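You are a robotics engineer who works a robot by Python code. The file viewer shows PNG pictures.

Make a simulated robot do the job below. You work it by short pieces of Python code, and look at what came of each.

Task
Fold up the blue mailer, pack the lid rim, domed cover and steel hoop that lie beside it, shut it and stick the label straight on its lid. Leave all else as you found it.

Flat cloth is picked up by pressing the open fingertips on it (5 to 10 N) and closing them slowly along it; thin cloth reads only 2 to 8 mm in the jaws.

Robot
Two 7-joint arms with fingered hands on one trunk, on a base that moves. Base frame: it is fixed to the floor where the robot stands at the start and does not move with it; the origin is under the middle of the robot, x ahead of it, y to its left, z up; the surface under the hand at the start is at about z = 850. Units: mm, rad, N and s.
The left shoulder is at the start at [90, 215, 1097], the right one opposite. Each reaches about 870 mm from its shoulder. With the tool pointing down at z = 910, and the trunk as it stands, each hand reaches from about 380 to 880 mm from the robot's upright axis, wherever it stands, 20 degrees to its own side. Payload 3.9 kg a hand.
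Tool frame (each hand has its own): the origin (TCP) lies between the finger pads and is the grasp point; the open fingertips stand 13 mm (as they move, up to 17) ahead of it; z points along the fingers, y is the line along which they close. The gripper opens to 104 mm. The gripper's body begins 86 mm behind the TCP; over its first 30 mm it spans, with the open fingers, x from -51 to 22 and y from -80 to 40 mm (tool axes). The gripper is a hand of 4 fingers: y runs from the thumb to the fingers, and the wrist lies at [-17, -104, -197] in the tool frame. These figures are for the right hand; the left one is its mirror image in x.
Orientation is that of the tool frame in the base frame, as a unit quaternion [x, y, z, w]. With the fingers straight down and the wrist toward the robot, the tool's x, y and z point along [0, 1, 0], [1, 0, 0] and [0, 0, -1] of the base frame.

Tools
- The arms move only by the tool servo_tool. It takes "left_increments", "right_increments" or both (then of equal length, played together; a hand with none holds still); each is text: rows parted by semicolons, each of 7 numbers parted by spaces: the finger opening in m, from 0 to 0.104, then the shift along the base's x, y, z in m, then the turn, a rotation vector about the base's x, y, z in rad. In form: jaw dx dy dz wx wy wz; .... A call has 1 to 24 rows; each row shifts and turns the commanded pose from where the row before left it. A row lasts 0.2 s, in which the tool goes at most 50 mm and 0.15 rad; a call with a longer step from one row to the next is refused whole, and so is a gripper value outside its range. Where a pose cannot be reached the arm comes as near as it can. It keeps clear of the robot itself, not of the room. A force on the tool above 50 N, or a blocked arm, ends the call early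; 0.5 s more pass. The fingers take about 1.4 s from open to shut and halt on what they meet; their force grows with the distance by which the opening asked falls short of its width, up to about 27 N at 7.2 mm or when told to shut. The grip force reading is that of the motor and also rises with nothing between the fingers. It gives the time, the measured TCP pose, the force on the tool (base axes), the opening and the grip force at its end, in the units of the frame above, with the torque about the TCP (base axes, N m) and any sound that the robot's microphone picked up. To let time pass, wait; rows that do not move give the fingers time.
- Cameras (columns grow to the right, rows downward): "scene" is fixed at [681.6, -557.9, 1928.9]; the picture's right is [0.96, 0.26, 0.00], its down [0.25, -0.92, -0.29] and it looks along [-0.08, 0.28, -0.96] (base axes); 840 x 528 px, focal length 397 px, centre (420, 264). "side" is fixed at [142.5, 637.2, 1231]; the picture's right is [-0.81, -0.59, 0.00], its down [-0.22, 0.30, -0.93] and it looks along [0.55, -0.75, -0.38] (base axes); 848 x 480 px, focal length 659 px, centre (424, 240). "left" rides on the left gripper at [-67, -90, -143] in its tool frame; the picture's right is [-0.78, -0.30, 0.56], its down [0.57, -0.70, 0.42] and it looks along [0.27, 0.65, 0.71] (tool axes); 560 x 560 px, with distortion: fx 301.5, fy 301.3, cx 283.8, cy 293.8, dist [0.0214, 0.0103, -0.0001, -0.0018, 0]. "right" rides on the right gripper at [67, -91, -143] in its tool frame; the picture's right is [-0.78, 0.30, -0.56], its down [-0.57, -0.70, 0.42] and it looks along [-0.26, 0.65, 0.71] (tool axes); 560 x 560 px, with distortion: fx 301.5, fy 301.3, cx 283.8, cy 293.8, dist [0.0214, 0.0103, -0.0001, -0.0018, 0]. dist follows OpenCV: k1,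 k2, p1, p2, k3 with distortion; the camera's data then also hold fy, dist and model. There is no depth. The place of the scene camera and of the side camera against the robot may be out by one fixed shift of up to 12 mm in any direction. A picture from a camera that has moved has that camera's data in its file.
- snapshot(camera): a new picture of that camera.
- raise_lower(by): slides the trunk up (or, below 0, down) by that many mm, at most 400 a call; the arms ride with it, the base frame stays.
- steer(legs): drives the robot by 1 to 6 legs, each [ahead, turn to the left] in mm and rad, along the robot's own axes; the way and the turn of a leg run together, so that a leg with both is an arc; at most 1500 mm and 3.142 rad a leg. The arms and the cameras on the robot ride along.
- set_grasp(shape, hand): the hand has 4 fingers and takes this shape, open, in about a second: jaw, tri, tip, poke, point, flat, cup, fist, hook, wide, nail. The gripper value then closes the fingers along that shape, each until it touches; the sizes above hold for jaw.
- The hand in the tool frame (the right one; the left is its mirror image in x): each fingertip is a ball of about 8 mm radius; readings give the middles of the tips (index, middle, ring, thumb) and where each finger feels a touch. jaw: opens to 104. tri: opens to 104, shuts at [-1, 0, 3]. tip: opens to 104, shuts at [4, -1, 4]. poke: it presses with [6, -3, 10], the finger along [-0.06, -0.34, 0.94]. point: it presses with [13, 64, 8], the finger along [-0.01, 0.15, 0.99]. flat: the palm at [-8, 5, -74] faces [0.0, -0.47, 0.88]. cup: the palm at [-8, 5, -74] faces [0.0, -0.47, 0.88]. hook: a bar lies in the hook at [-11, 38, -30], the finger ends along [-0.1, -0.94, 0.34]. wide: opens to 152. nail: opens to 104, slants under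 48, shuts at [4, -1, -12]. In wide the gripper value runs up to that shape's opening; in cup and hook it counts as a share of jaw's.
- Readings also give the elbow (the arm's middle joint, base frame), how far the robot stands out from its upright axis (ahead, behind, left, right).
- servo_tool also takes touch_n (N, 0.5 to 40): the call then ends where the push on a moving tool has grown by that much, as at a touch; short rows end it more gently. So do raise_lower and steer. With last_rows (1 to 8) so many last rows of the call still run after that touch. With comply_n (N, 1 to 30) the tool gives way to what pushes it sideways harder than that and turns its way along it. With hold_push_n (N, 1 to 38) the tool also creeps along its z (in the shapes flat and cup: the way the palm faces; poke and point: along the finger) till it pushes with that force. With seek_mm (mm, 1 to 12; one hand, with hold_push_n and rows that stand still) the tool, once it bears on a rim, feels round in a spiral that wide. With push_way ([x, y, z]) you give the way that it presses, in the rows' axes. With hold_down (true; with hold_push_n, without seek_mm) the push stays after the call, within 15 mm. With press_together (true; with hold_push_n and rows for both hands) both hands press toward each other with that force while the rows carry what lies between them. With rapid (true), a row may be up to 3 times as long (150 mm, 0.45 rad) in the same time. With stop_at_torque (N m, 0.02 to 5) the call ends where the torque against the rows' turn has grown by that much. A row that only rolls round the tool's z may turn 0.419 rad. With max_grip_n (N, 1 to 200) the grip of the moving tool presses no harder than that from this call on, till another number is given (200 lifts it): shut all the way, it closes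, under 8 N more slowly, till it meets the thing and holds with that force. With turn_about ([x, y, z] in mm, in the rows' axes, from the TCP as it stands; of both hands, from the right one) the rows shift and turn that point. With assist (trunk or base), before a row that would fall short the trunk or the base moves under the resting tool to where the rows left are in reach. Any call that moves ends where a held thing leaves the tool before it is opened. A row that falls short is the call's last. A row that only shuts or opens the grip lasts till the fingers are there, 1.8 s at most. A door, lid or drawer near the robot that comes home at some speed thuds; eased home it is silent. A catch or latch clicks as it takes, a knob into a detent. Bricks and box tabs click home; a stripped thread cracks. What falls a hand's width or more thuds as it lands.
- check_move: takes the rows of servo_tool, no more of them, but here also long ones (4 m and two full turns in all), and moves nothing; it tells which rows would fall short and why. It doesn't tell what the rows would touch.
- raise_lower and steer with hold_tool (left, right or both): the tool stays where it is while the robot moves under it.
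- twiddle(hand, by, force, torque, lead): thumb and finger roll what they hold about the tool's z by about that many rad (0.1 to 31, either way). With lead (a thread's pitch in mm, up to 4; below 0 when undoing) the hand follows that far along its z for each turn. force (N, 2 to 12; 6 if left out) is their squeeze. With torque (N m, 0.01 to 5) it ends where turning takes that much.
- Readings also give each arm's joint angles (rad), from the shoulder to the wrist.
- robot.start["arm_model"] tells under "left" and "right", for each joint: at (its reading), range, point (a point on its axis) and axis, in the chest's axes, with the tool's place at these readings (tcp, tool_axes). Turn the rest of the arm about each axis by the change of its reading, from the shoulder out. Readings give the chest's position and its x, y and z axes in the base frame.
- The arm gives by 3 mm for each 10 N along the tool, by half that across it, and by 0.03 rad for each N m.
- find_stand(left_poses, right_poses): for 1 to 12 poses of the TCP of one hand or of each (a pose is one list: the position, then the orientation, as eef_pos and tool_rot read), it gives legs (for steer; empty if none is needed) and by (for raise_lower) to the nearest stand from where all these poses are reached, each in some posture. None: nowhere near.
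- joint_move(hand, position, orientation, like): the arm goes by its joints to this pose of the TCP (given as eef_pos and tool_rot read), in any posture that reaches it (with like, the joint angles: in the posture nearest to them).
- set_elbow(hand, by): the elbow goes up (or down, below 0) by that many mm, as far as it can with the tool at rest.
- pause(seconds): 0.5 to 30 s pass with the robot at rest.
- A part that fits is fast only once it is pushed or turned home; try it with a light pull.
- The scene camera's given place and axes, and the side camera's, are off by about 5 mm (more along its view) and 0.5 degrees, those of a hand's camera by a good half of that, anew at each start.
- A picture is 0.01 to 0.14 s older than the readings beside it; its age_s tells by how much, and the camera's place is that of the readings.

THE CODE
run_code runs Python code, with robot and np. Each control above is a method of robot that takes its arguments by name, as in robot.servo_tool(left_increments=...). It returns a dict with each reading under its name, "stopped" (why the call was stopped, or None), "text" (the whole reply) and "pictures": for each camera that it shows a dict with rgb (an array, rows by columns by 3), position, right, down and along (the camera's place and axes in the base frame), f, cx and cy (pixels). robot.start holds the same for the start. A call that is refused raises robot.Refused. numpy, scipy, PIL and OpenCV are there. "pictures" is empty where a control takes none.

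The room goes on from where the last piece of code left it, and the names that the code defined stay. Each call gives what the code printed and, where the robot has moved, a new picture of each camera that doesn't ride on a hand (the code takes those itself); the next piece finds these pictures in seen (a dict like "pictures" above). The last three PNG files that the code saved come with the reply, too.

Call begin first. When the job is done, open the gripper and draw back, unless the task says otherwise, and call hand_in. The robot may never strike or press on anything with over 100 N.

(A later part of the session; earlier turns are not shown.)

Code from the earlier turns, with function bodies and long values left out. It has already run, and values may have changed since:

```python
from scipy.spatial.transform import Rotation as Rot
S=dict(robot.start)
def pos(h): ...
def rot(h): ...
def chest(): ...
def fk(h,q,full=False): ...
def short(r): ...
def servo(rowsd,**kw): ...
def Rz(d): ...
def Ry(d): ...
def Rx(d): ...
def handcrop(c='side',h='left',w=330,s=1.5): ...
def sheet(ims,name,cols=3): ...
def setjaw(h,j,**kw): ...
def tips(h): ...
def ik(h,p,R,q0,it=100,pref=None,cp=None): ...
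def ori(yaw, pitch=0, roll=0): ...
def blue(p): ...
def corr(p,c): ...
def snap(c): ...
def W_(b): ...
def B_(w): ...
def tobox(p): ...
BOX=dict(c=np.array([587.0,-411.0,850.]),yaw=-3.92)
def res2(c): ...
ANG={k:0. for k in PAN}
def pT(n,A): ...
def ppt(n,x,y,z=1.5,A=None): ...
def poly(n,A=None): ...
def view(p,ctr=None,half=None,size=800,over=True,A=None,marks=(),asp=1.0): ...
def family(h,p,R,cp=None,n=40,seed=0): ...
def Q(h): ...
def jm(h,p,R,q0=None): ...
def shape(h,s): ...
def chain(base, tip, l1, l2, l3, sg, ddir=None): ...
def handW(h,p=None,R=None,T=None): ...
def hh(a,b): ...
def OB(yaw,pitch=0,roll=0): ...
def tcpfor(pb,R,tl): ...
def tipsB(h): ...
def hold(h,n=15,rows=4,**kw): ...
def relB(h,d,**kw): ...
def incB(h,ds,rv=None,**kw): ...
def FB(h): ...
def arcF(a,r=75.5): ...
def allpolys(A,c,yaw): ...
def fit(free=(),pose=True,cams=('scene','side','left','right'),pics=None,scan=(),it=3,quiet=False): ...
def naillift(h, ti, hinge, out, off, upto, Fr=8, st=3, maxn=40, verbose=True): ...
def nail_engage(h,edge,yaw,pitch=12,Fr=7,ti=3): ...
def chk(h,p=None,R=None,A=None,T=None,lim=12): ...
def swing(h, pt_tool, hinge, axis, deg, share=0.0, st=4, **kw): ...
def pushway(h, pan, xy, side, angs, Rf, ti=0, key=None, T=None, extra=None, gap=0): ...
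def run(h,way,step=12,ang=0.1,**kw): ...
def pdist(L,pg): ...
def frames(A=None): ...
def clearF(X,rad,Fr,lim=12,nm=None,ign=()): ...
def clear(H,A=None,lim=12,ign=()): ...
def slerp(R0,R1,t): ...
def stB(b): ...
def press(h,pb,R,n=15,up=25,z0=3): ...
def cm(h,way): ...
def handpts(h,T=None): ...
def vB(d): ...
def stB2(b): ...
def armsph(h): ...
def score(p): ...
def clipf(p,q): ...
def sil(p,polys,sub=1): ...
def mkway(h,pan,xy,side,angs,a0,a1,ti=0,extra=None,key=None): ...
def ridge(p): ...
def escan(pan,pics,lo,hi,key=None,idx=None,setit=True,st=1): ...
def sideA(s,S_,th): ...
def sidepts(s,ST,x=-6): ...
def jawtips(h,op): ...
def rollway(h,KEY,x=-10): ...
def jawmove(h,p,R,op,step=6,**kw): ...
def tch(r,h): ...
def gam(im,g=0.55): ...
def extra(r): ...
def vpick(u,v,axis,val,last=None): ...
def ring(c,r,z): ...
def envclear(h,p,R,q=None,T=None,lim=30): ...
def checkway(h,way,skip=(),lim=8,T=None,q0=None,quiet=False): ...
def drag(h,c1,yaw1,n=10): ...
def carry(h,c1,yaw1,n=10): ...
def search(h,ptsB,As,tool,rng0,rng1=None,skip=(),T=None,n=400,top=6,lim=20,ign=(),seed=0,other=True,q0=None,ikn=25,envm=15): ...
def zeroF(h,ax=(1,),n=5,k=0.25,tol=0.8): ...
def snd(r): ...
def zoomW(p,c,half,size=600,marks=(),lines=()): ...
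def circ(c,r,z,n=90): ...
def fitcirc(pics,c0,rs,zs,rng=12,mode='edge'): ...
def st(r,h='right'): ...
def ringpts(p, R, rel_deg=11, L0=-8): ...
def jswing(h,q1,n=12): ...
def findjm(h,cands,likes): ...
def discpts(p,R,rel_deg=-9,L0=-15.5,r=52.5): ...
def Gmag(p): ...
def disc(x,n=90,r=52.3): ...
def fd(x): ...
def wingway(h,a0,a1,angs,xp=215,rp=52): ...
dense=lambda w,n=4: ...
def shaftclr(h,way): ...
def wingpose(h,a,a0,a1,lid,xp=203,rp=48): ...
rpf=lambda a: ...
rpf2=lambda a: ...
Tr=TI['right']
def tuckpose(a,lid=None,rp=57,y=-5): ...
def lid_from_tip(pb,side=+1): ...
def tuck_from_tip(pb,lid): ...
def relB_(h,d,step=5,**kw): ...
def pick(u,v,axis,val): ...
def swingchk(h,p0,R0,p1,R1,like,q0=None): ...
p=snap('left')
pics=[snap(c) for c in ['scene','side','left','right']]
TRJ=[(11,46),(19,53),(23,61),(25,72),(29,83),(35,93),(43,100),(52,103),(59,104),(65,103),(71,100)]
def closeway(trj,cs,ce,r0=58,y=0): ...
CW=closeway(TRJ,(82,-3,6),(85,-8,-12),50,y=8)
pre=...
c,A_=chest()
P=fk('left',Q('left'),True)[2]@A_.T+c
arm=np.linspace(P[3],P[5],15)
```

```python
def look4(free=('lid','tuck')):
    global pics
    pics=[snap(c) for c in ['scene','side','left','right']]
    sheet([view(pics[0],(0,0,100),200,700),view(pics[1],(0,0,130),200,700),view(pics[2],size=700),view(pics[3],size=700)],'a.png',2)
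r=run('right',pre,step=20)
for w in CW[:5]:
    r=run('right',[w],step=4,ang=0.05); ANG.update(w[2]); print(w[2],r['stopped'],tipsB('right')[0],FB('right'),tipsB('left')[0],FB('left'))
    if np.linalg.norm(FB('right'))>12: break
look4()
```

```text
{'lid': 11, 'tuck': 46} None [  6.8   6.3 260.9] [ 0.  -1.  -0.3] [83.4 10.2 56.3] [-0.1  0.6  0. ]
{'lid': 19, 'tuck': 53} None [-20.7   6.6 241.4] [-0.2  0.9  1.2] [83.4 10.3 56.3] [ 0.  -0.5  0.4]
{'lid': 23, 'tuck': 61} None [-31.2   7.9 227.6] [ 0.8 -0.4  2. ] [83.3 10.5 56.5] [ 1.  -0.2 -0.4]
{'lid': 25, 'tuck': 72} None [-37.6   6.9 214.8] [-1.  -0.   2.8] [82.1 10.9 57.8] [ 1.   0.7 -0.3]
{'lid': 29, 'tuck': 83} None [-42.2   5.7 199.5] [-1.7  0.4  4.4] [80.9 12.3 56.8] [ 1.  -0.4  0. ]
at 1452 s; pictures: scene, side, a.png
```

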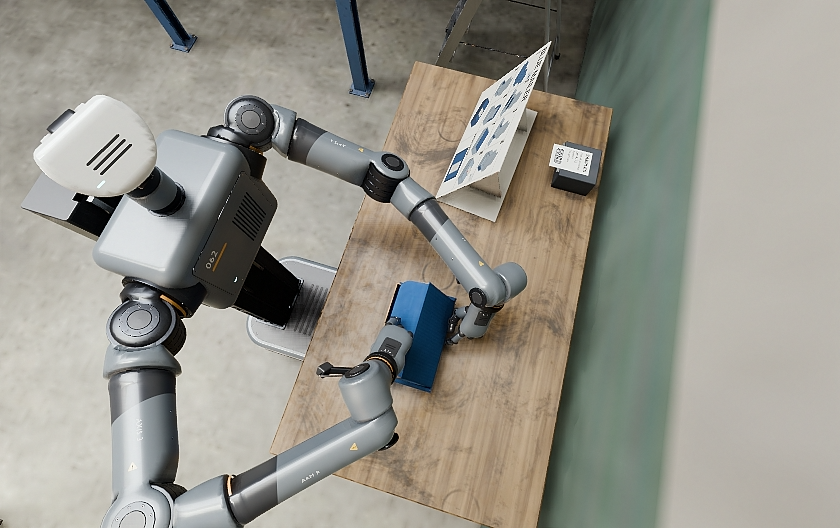

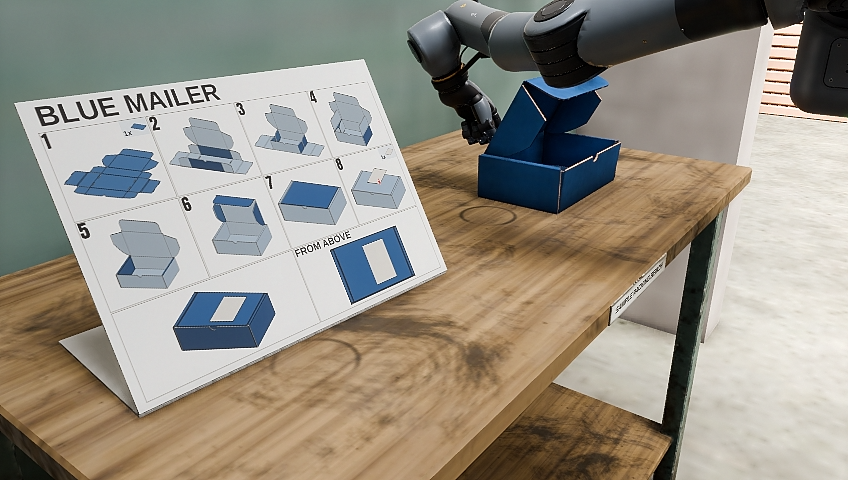

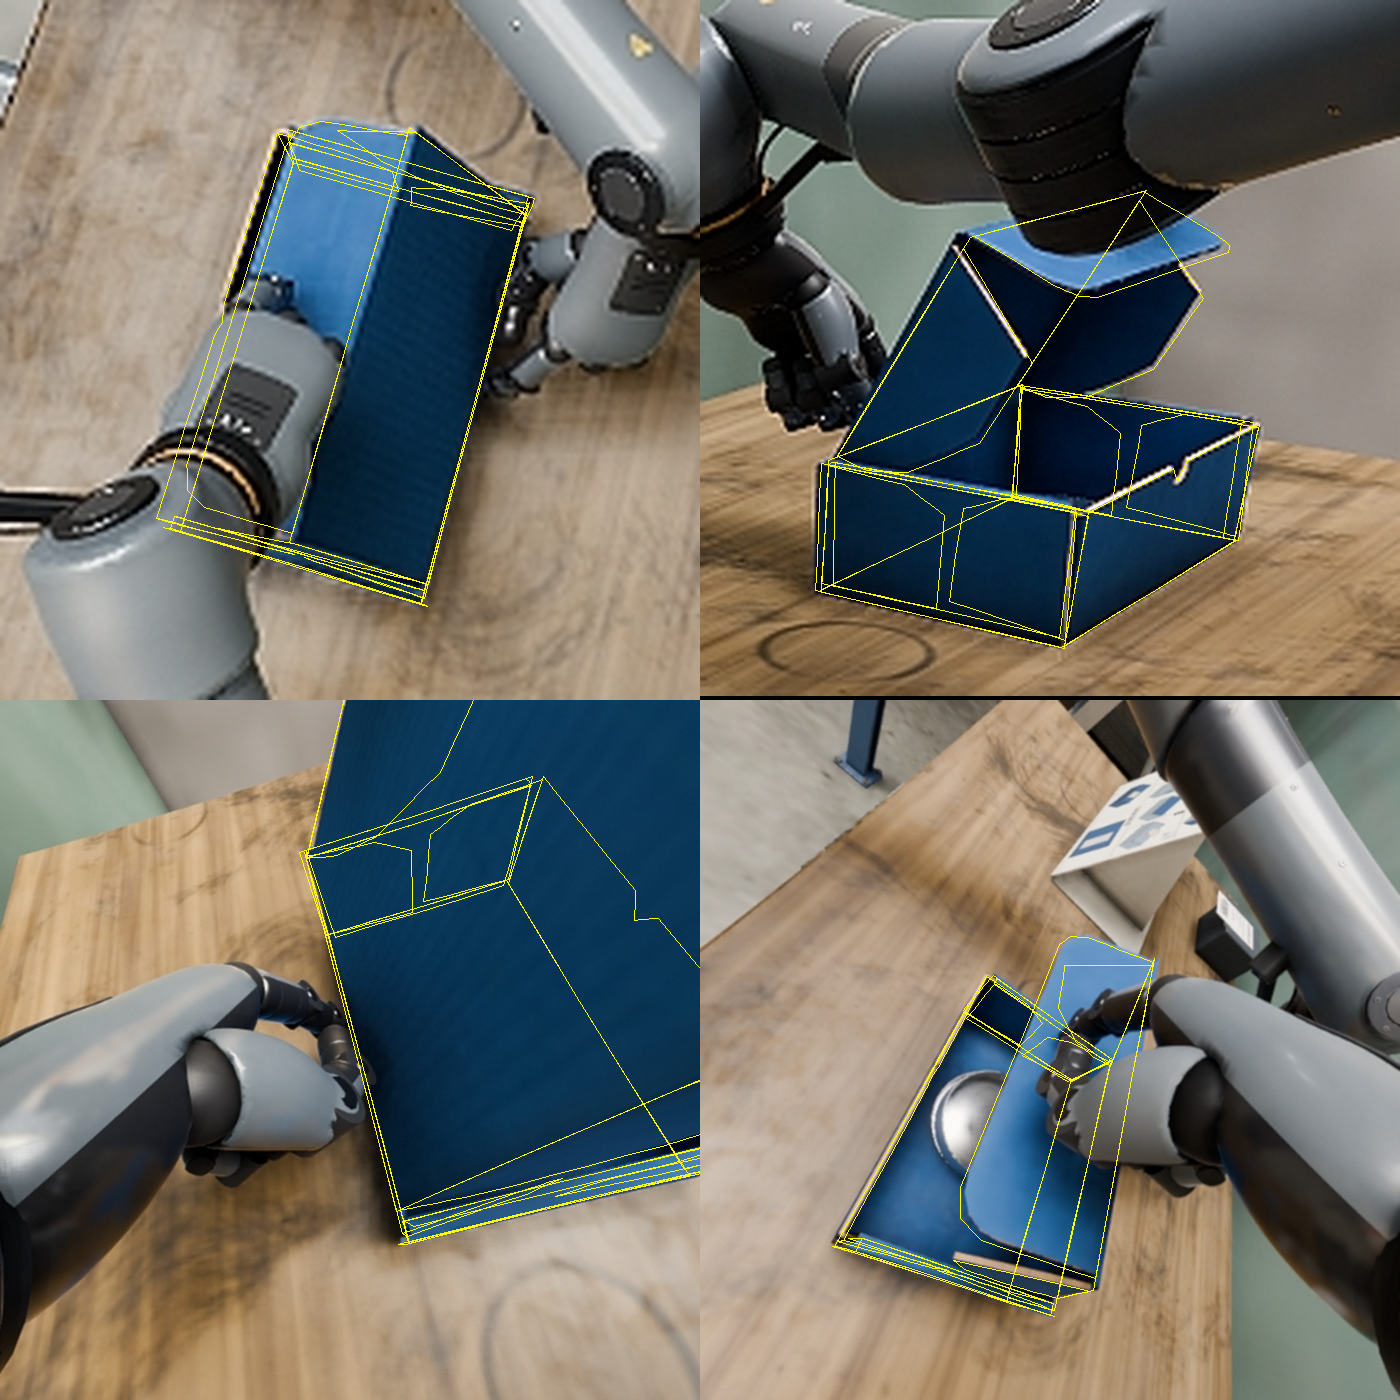

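```python
for w in CW[5:8]:
    r=run('right',[w],step=4,ang=0.05); ANG.update(w[2]); print(w[2],r['stopped'],tipsB('right')[0],FB('right'),tipsB('left')[0],FB('left'),r.get('right_touch'),snd(r))
    if np.linalg.norm(FB('right'))>12: break
look4()
```

```text
{'lid': 35, 'tuck': 93} None [-51.3   7.  180.3] [-2.1 -0.5  3.9] [80.9 12.1 57. ] [ 0.7  0.  -0.4] [[10.2, 68.5, 6.0], None, None, None] []
{'lid': 43, 'tuck': 100} None [-59.2   9.4 159.5] [-3.3 -0.2  3.9] [81.7 11.2 58. ] [-0.2 -0.2 -0.3] [[8.8, 70.8, 4.9], None, None, None] []
{'lid': 52, 'tuck': 103} None [-68.1   3.6 137.7] [-1.6  1.4  2.2] [81.8 11.5 58. ] [ 0.7 -0.6 -0.1] [[9.0, 68.0, 6.1], None, [-28.4, 18.1, -26.7], None] []
at 1457 s; pictures: scene, side, a.png
```

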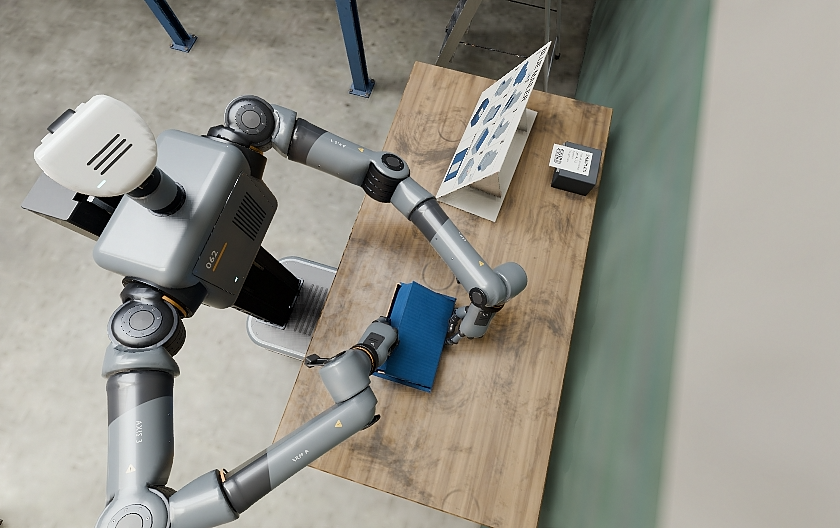

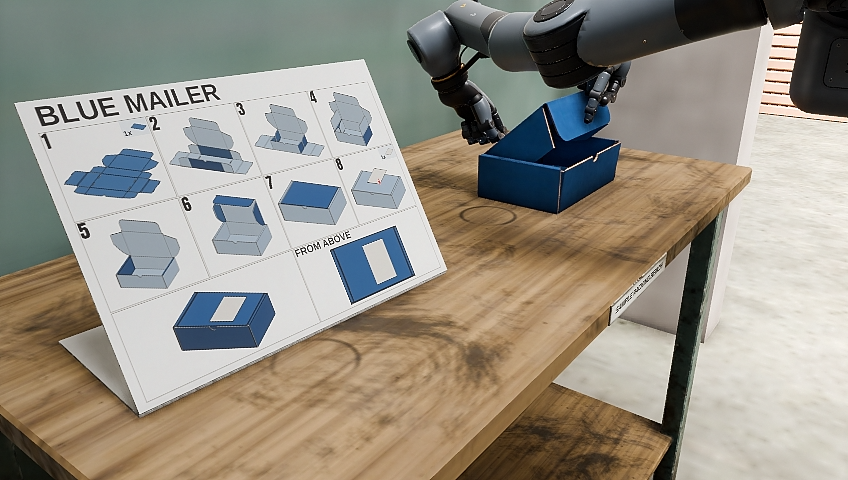

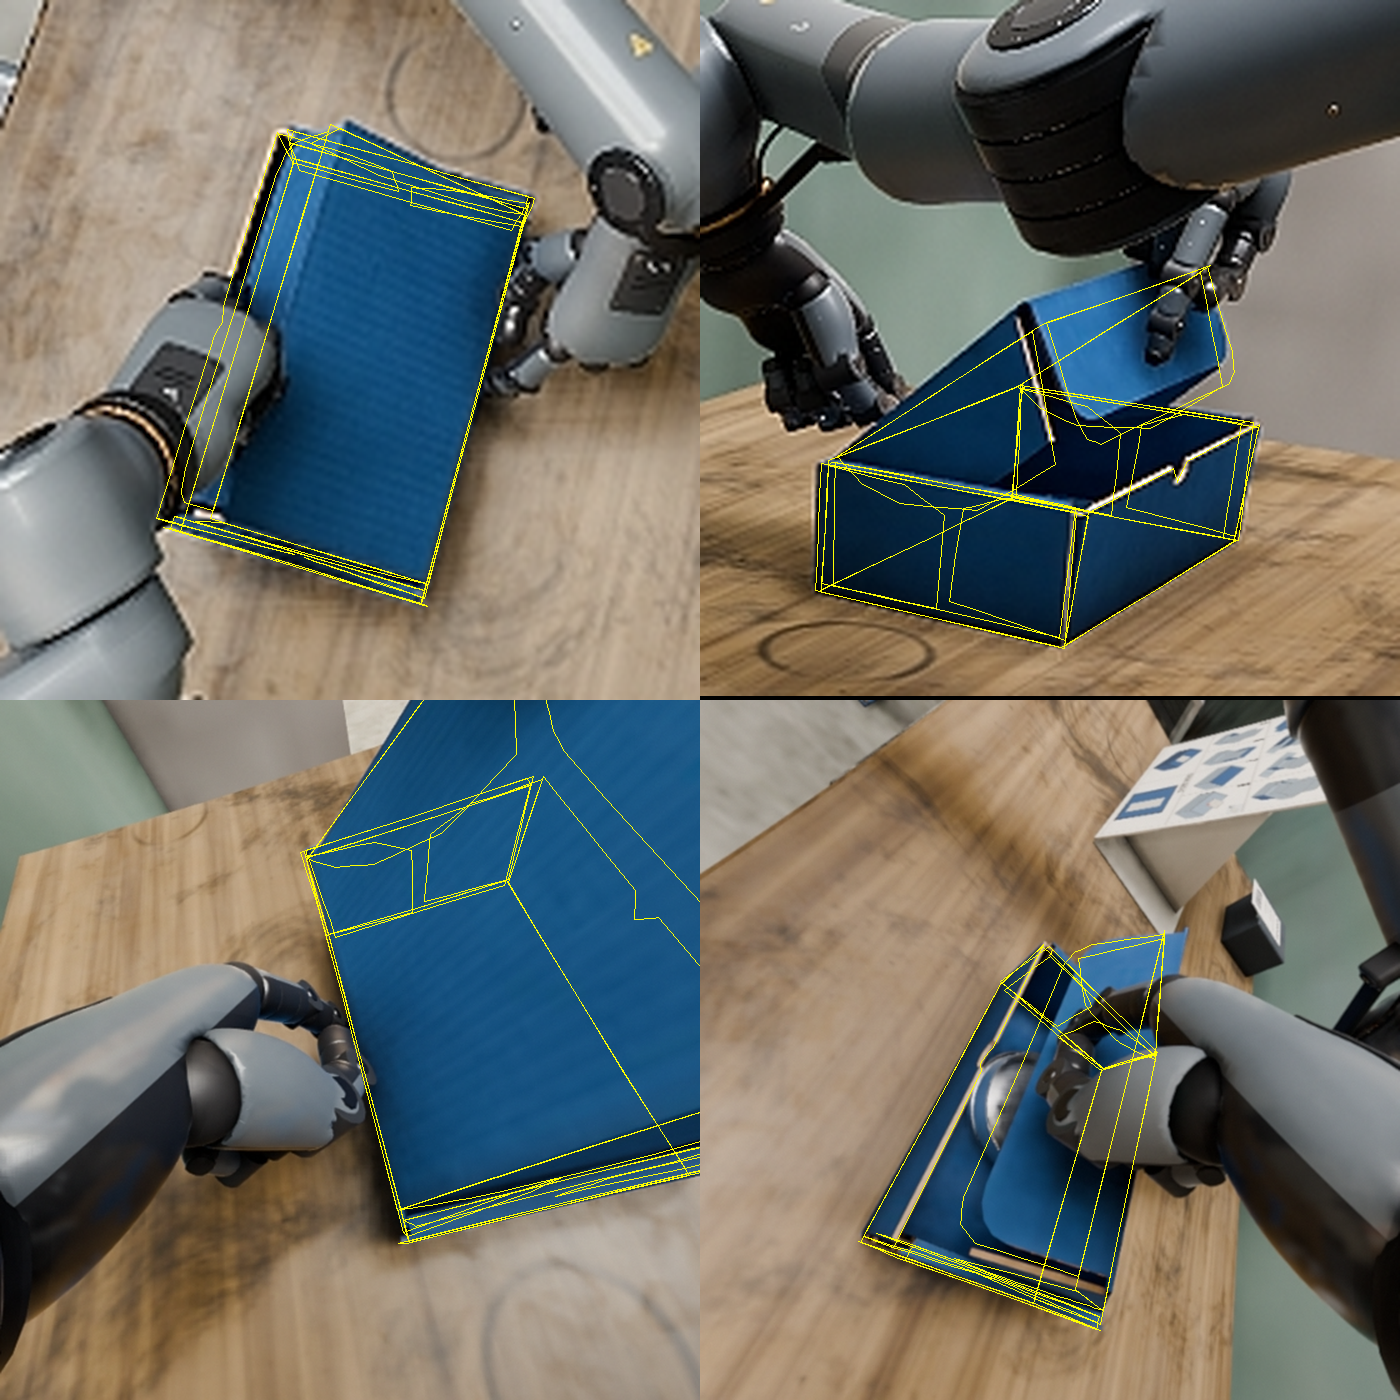

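```python
fit(free=('lid','tuck'),pose=False,pics=[pics[0],pics[1],pics[3]])
print(tuck_from_tip(tipsB('right')[0],ANG['lid']))
sheet([view(pics[1],(0,0,90),150,900,over=False),view(pics[1],(0,0,90),150,900)],'a.png',2)
sheet([view(pics[3],(-30,-80,100),110,900,over=False),view(pics[3],(-30,-80,100),110,900)],'b.png',2)
```

```text
box [ 642.5 -447. ] -0.4 {'lid': 47, 'tuck': 104}
(np.float64(104.0), np.float64(50.17829737146303))
at 1457 s; pictures: a.png, b.png
```

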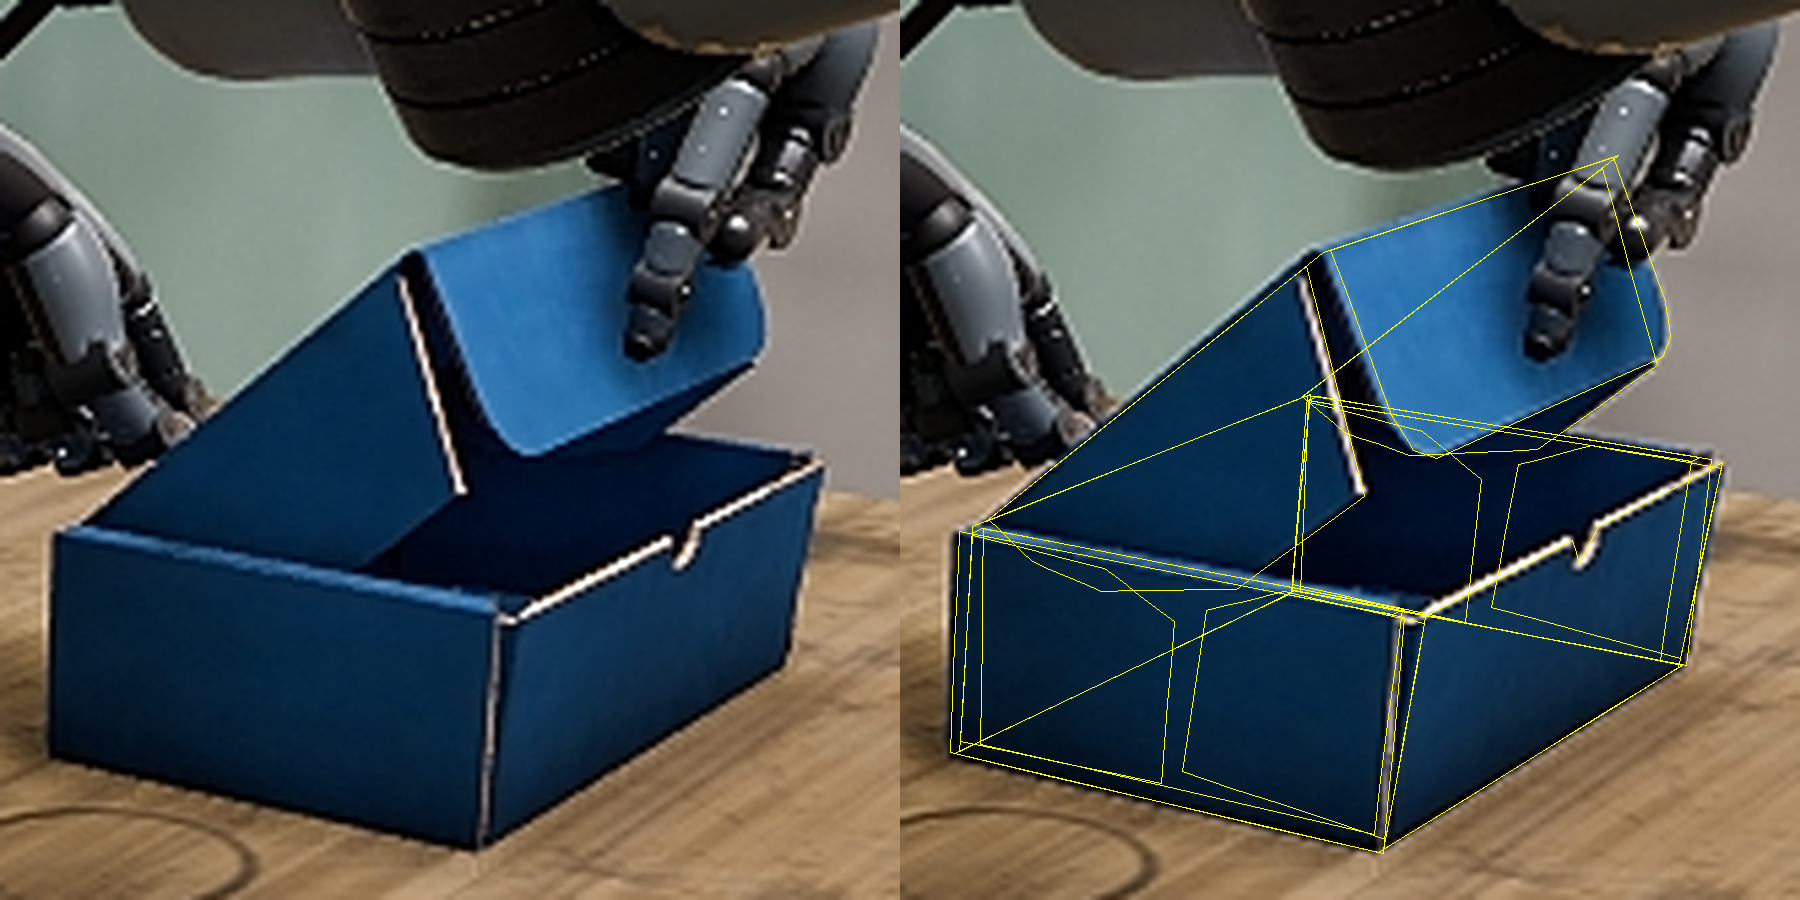

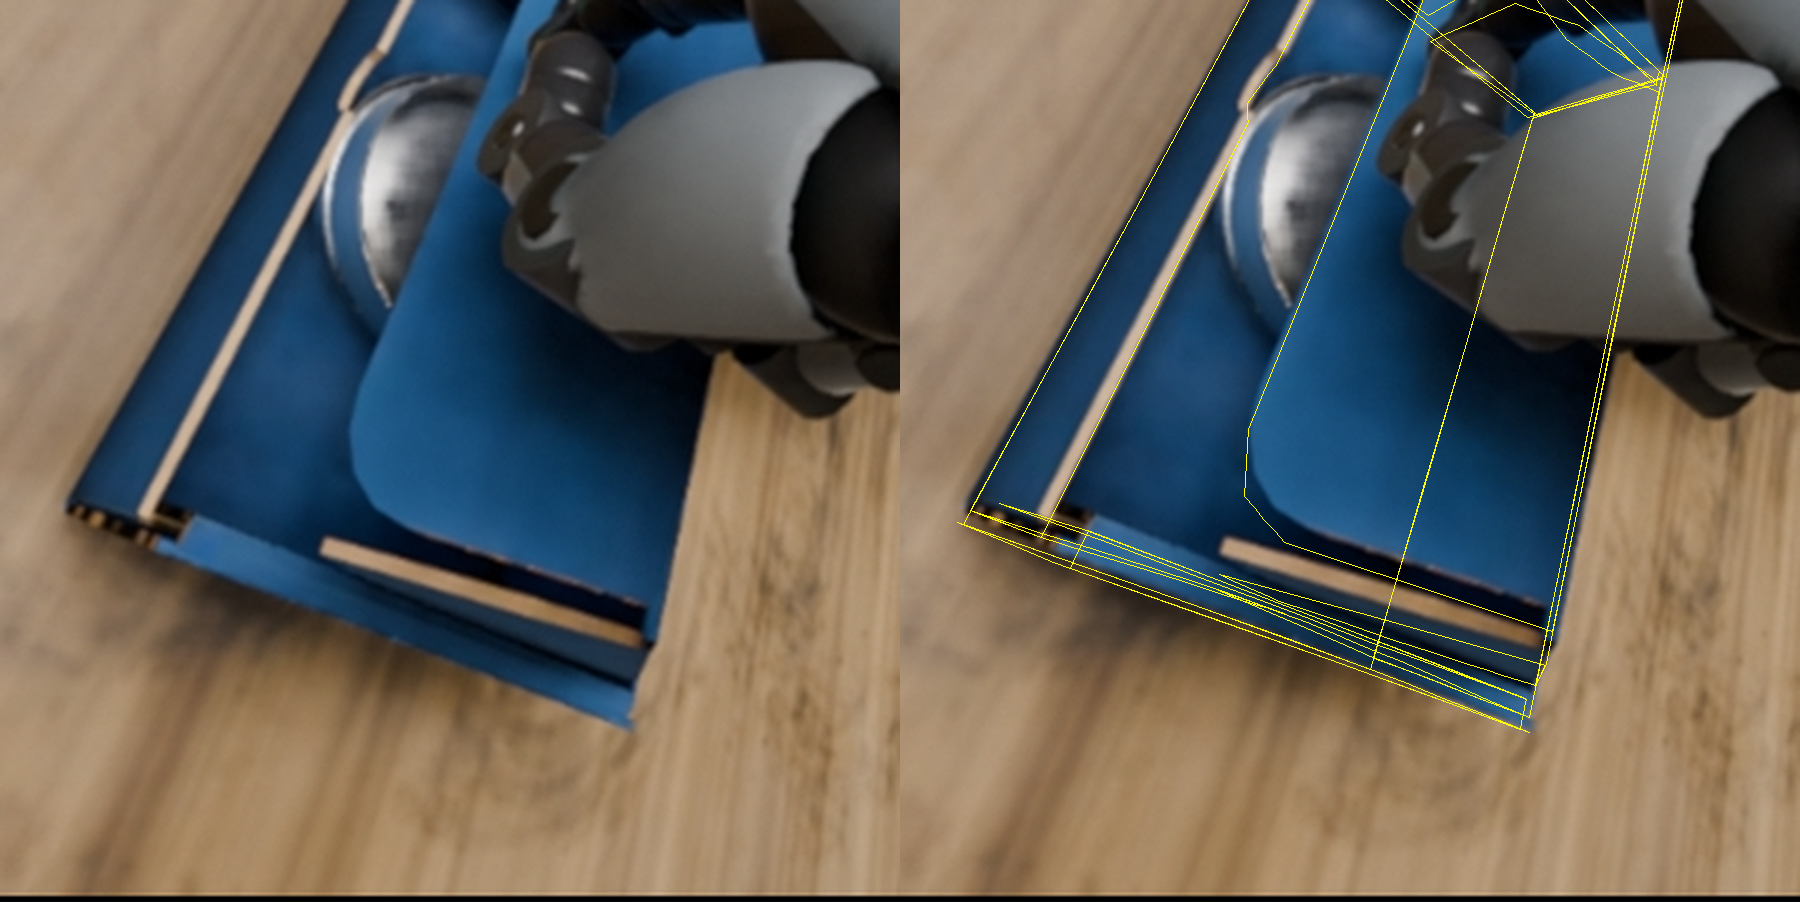

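```python
tp=B_(pos('right')+rot('right').apply([-28.4,18.1,-26.7])); Rm,t=pT('lid',ANG); print('ring touch in lid frame',(Rm.T@(tp-t)).round(1))
L0=ANG['lid']; P0=pos('right'); R0=rot('right'); hg=W_(ppt('lid',153,0)); ax=Rz(BOX['yaw']).apply([0,-1,0])
def withlid(l,frac=1.0):
    Rr=Rot.from_rotvec(ax*np.radians(l-L0)); tip=P0+R0.apply(Tr); tip2=hg+Rr.apply(tip-hg); R_=Rot.from_rotvec(ax*np.radians(l-L0)*frac)*R0
    return (tip2-R_.apply(Tr),R_,{'lid':l,'tuck':104})
ww=[withlid(l,0.7) for l in (52,57,61,64,67)]
print([B_(w[0]+w[1].apply(Tr)).round() for w in ww],[ppt('tuck',372,0,0,w[2]).round() for w in ww]); checkway('right',ww,skip=('t0',)); cm('right',ww)
for w in ww[:2]:
    r=run('right',[w],step=4,ang=0.05); ANG.update(w[2]); print(w[2],r['stopped'],tipsB('right')[0],FB('right'),FB('left'),r.get('right_touch'),snd(r))
look4(); fit(free=('lid','tuck'),pose=False,pics=[pics[0],pics[1],pics[3]]); print(tuck_from_tip(tipsB('right')[0],ANG['lid']))
sheet([view(pics[1],(0,0,90),150,900),view(pics[3],(-50,-50,100),130,900,over=False)],'a.png',2)
```

```text
ring touch in lid frame [302.5 -39.2   3.1]
[array([-73.,   6., 125.]), array([-76.,   6., 112.]), array([-78.,   6., 101.]), array([-79.,   6.,  93.]), array([-80.,   6.,  85.])] [array([-73.,   0., 105.]), array([-75.,   0.,  92.]), array([-75.,   0.,  82.]), array([-75.,   0.,  74.]), array([-75.,   0.,  66.])]
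hands (146, 't3', 't0', 0) near {'lid': (-2.9, 'f2', 2), 'tuck': (-1.7, 'f2', 3)} ik margin 0.34 err 0.0
every row is in reach
right fingertips at the last pose, as now bent (base frame): [[564.0, -443.0, 933.0], [553.0, -504.0, 1001.0], [567.0, -508.0, 1013.0], [544.0, -469.0, 958.0]]
{'lid': 52, 'tuck': 104} None [-72.5   3.9 124.2] [-2.5 -0.3  2.3] [0.4 0.7 0.3] [[9.1, 68.0, 5.6], None, [-26.7, 16.2, -28.5], None] []
{'lid': 57, 'tuck': 104} None [-77.1   4.3 110.8] [-1.8  0.1  2.1] [ 0.6 -0.2  0.3] [[9.0, 69.4, 6.0], None, [-26.4, 17.1, -29.2], None] []
box [ 642.5 -447. ] -0.4 {'lid': 57, 'tuck': 103}
(np.float64(103.5), np.float64(52.21509835672208))
at 1460 s; pictures: scene, side, a.png
```

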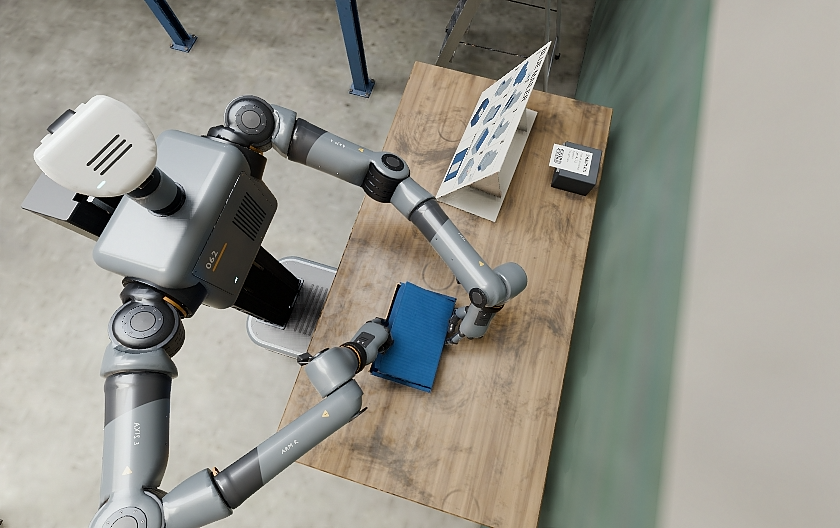

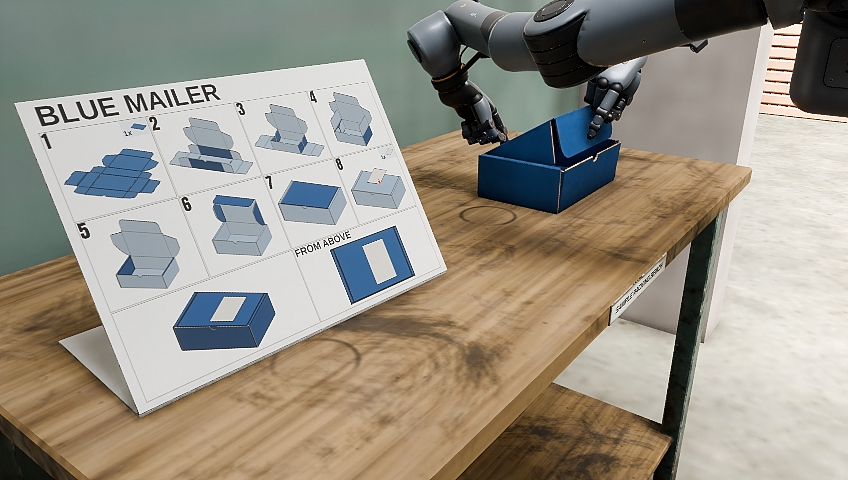

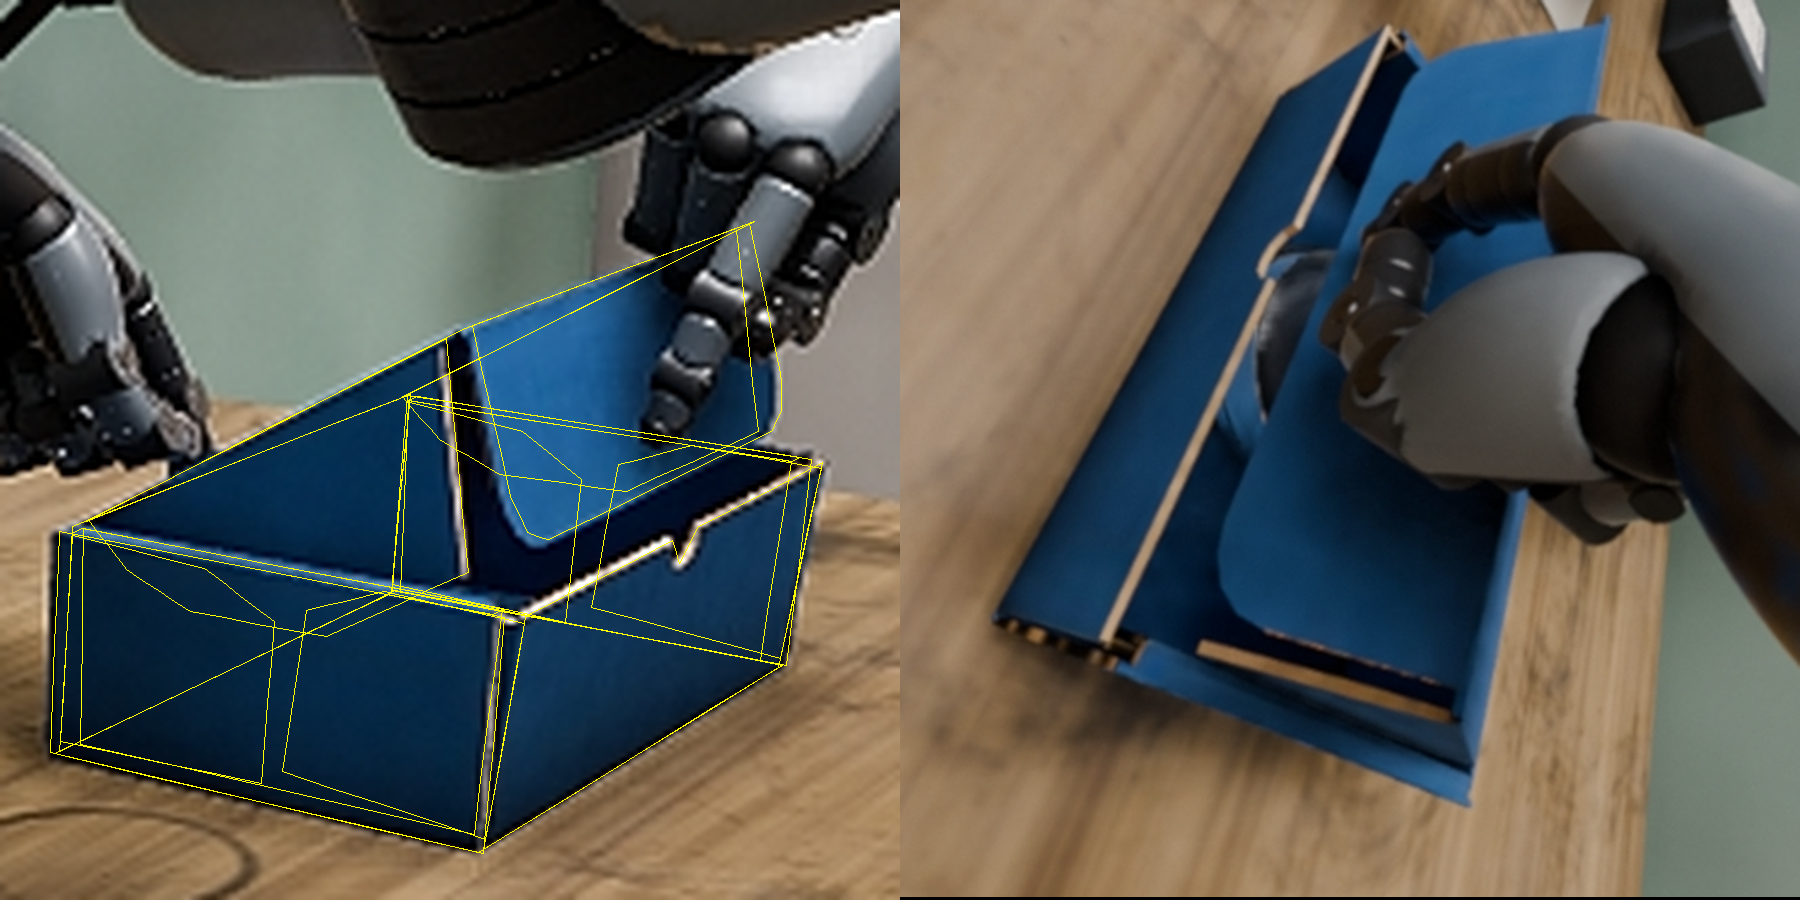

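```python
for w in ww[2:]:
    r=run('right',[w],step=3,ang=0.05); ANG.update(w[2]); print(w[2],r['stopped'],tipsB('right')[0],FB('right'),FB('left'),r.get('right_touch'),snd(r))
    if np.linalg.norm(FB('right'))>7: break
look4(); fit(free=('lid','tuck'),pose=False,pics=[pics[0],pics[1],pics[3]]); print(tuck_from_tip(tipsB('right')[0],ANG['lid']))
sheet([view(pics[1],(0,0,90),150,900,over=False),view(pics[3],(-50,-50,100),130,900,over=False)],'a.png',2)
pts,rad,nm=handpts('right'); Rm,t=pT('lid',ANG)
for n in ('f1','f2'):
    X=(B_(pos('right')+rot('right').apply(pts[nm==n]))-t)@Rm; print(n); print(X[-9:].round())
```

```text
{'lid': 61, 'tuck': 104} None [-77.9   3.7 102.8] [-0.6 -0.7  1.4] [ 1.  -0.2  0.4] [[9.0, 70.1, 5.0], [-18.9, 22.3, -26.2], [-24.8, 16.9, -29.8], None] []
{'lid': 64, 'tuck': 104} None [-77.9   5.7  93.3] [-4.6 -1.3  2.4] [ 1.9 -0.1 -0.7] [[9.2, 69.2, 4.5], [-18.2, 23.7, -26.3], [-26.1, 17.2, -29.7], None] []
{'lid': 67, 'tuck': 104} None [-80.7   5.2  85.2] [-2.5 -0.2  1.9] [ 1.8  0.5 -1. ] [[8.5, 68.7, 5.7], [-18.1, 23.0, -26.4], [-25.9, 16.6, -29.8], None] []
box [ 642.5 -447. ] -0.4 {'lid': 68, 'tuck': 101}
(np.float64(103.0), np.float64(49.4765197369436))
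f1
[[324. -24.  -1.]
 [320. -26.   3.]
 [317. -28.   7.]
 [317. -28.   7.]
 [318. -33.   6.]
 [319. -39.   6.]
 [321. -44.   6.]
 [322. -49.   5.]
 [323. -54.   5.]]
f2
[[308. -34. -16.]
 [305. -36. -12.]
 [302. -39.  -8.]
 [302. -39.  -8.]
 [304. -44.  -9.]
 [306. -49. -10.]
 [309. -53. -11.]
 [311. -58. -12.]
 [313. -63. -13.]]
at 1463 s; pictures: scene, side, a.png
```

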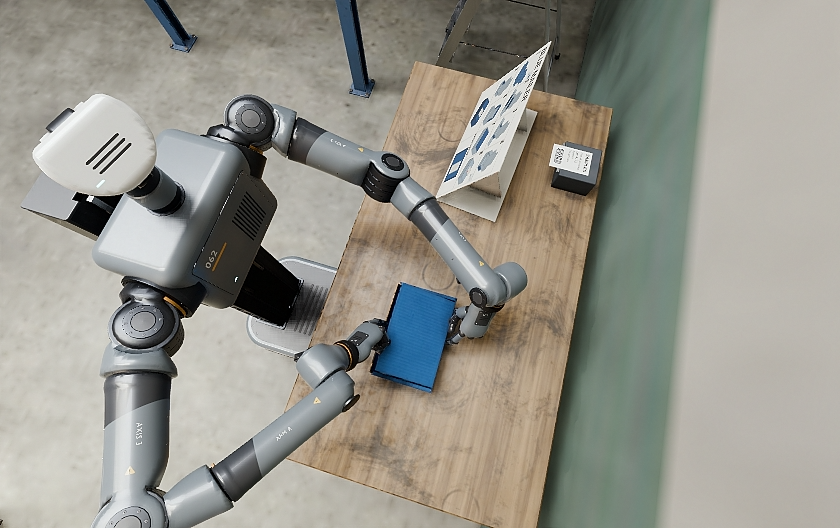

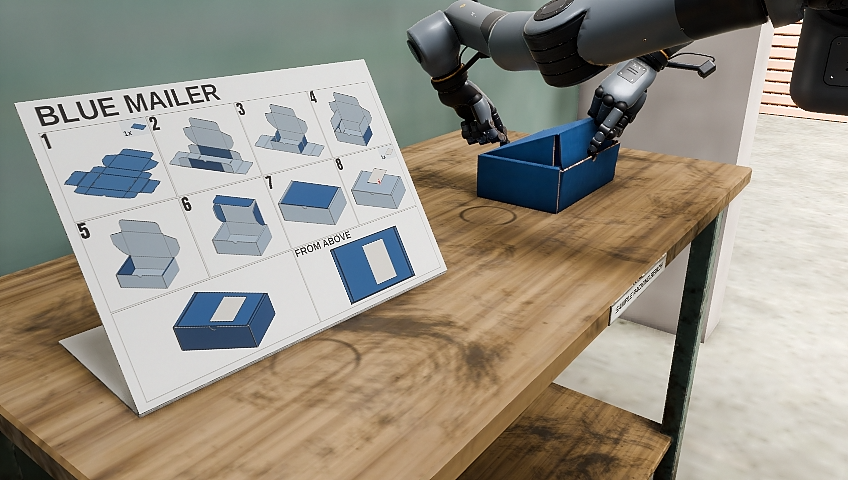

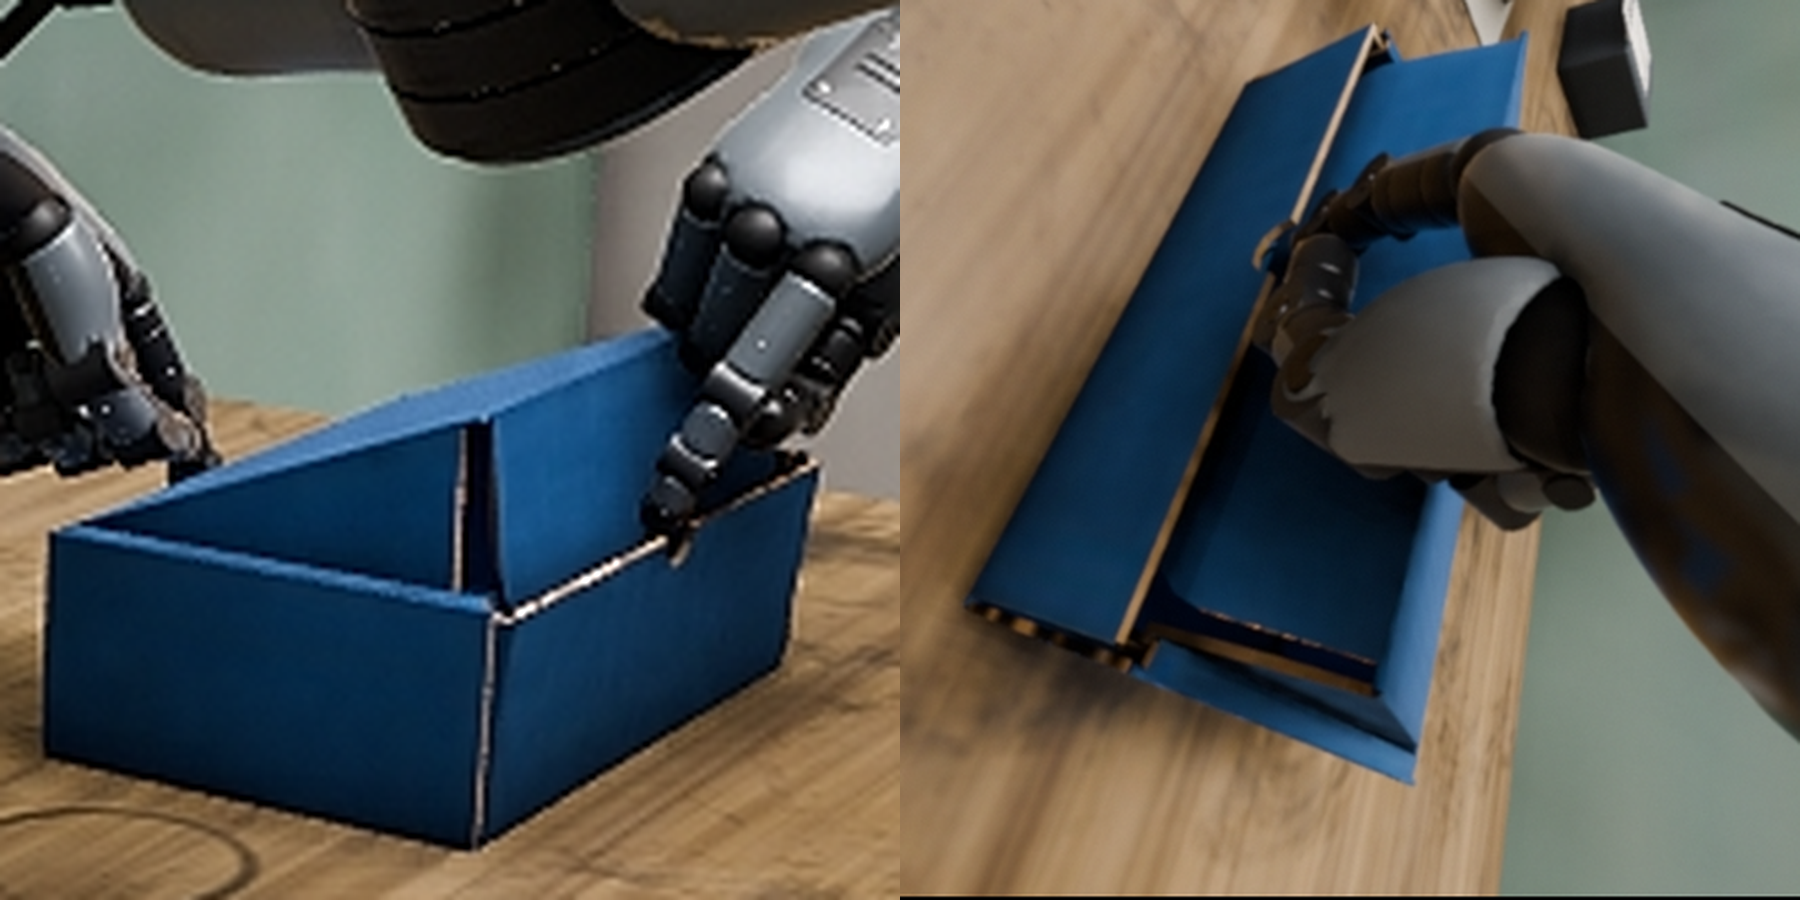

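```python
KN=pts[nm=='f2'][-7].copy(); print(KN, tipsB('right')[0])
R1=rot('right'); kb=B_(pos('right')+R1.apply(KN)); Rm,t=pT('lid',ANG); print(Rm.T@(kb-t))
def kpose(l,s,dr,z=-8.5,y=-39):
    R_=Rot.from_rotvec(-ax*np.radians(dr))*R1; A_={'lid':l,'tuck':min(101,180-l-2+6)}
    return (tcpfor(ppt('lid',s,y,z,A_),R_,KN),R_,A_)
kw_=[kpose(68,302,8),kpose(69,300,16),kpose(71,296,23),kpose(75,292,27),kpose(80,290,28),kpose(84,290,28),kpose(87,290,28)]
print([B_(w[0]+w[1].apply(Tr)).round() for w in kw_]); 
for w in kw_:
    c=clear(handW('right',w[0],w[1]),w[2],8); print(w[2],c)
cm('right',kw_)
```

```text
[-33.12        16.61251264 -36.47876579] [-80.7   5.2  85.2]
[302.12232243 -38.7666552   -8.16404343]
[array([-89.,   7.,  88.]), array([-96.,   7.,  89.]), array([-99.,   7.,  88.]), array([-102.,    7.,   81.]), array([-104.,    7.,   70.]), array([-106.,    7.,   60.]), array([-107.,    7.,   53.])]
{'lid': 68, 'tuck': 101} {'F': (5.0, 't0'), 'lid': (-1.5, 'f2'), 'tuck': (-0.3, 'f2')}
{'lid': 69, 'tuck': 101} {'lid': (-1.5, 'f2'), 'tuck': (-0.2, 'f2')}
{'lid': 71, 'tuck': 101} {'lid': (-1.5, 'f2'), 'tuck': (1.2, 'f2')}
{'lid': 75, 'tuck': 101} {'lid': (-1.5, 'f2'), 'tuck': (0.4, 'f1')}
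{'lid': 80, 'tuck': 101} {'lid': (-1.5, 'f2'), 'tuck': (0.7, 'f1')}
{'lid': 84, 'tuck': 100} {'lid': (-1.5, 'f2'), 'tuck': (2.0, 'f1')}
{'lid': 87, 'tuck': 97} {'F': (7.5, 'f1'), 'lid': (-1.5, 'f2'), 'tuck': (2.8, 'f1')}
every row is in reach
right fingertips at the last pose, as now bent (base frame): [[539.0, -442.0, 902.0], [561.0, -505.0, 966.0], [580.0, -509.0, 971.0], [533.0, -470.0, 933.0]]
at 1463 s; pictures: scene, side
```

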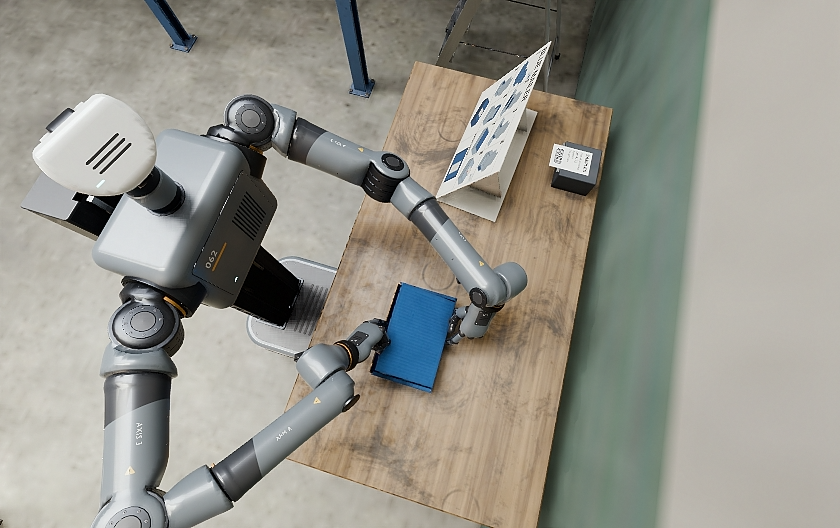

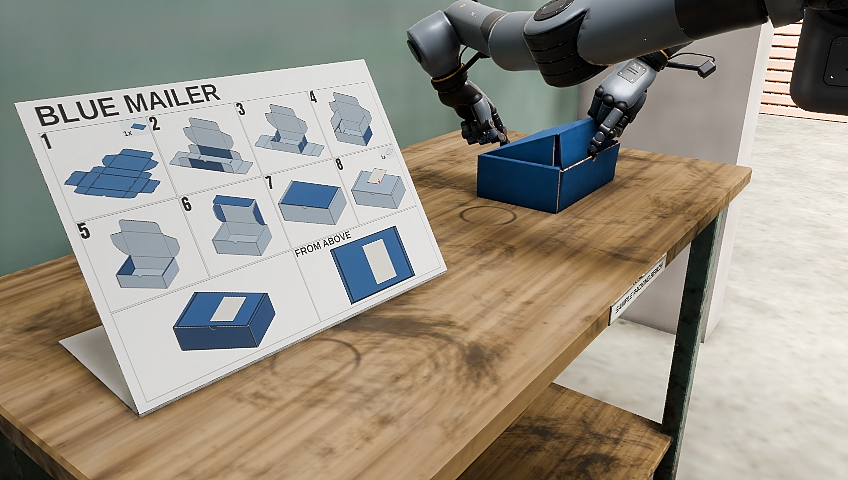

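```python
for w in kw_[:5]:
    r=run('right',[w],step=3,ang=0.04); ANG.update(w[2]); print(w[2],r['stopped'],tipsB('right')[0],FB('right'),FB('left'),r.get('right_touch'),snd(r))
    if np.linalg.norm(FB('right'))>9: break
look4()
sheet([view(pics[1],(0,0,90),150,900),view(pics[3],(-50,-50,80),130,900,over=False)],'a.png',2)
```

```text
{'lid': 68, 'tuck': 101} None [-85.5   4.9  87.1] [-0.2  0.5  1.6] [1.  0.9 1.2] [None, [-18.6, 24.3, -25.8], [-27.0, 17.3, -29.3], None] []
{'lid': 69, 'tuck': 101} None [-95.6   4.8  89. ] [ 1.2 -0.4  1.3] [-0.9  0.6  0.4] [None, None, [-28.2, 17.9, -27.6], None] []
{'lid': 71, 'tuck': 101} None [-99.4   3.5  88.3] [-1.5  0.4  4. ] [ 0.3 -0.8 -0.5] [None, [-20.0, 23.2, -28.4], [-29.5, 17.7, -28.0], None] []
{'lid': 75, 'tuck': 101} None [-101.1    4.2   80.3] [-3.  -0.4  1.2] [ 1.5  0.6 -0.5] [None, [-18.6, 23.7, -27.1], [-30.3, 18.0, -27.5], None] []
{'lid': 80, 'tuck': 101} None [-102.5    6.7   69. ] [-3.5 -1.1  2. ] [3.  1.3 1.3] [None, [-19.0, 23.2, -26.9], [-31.0, 17.7, -27.0], None] []
at 1469 s; pictures: scene, side, a.png
```

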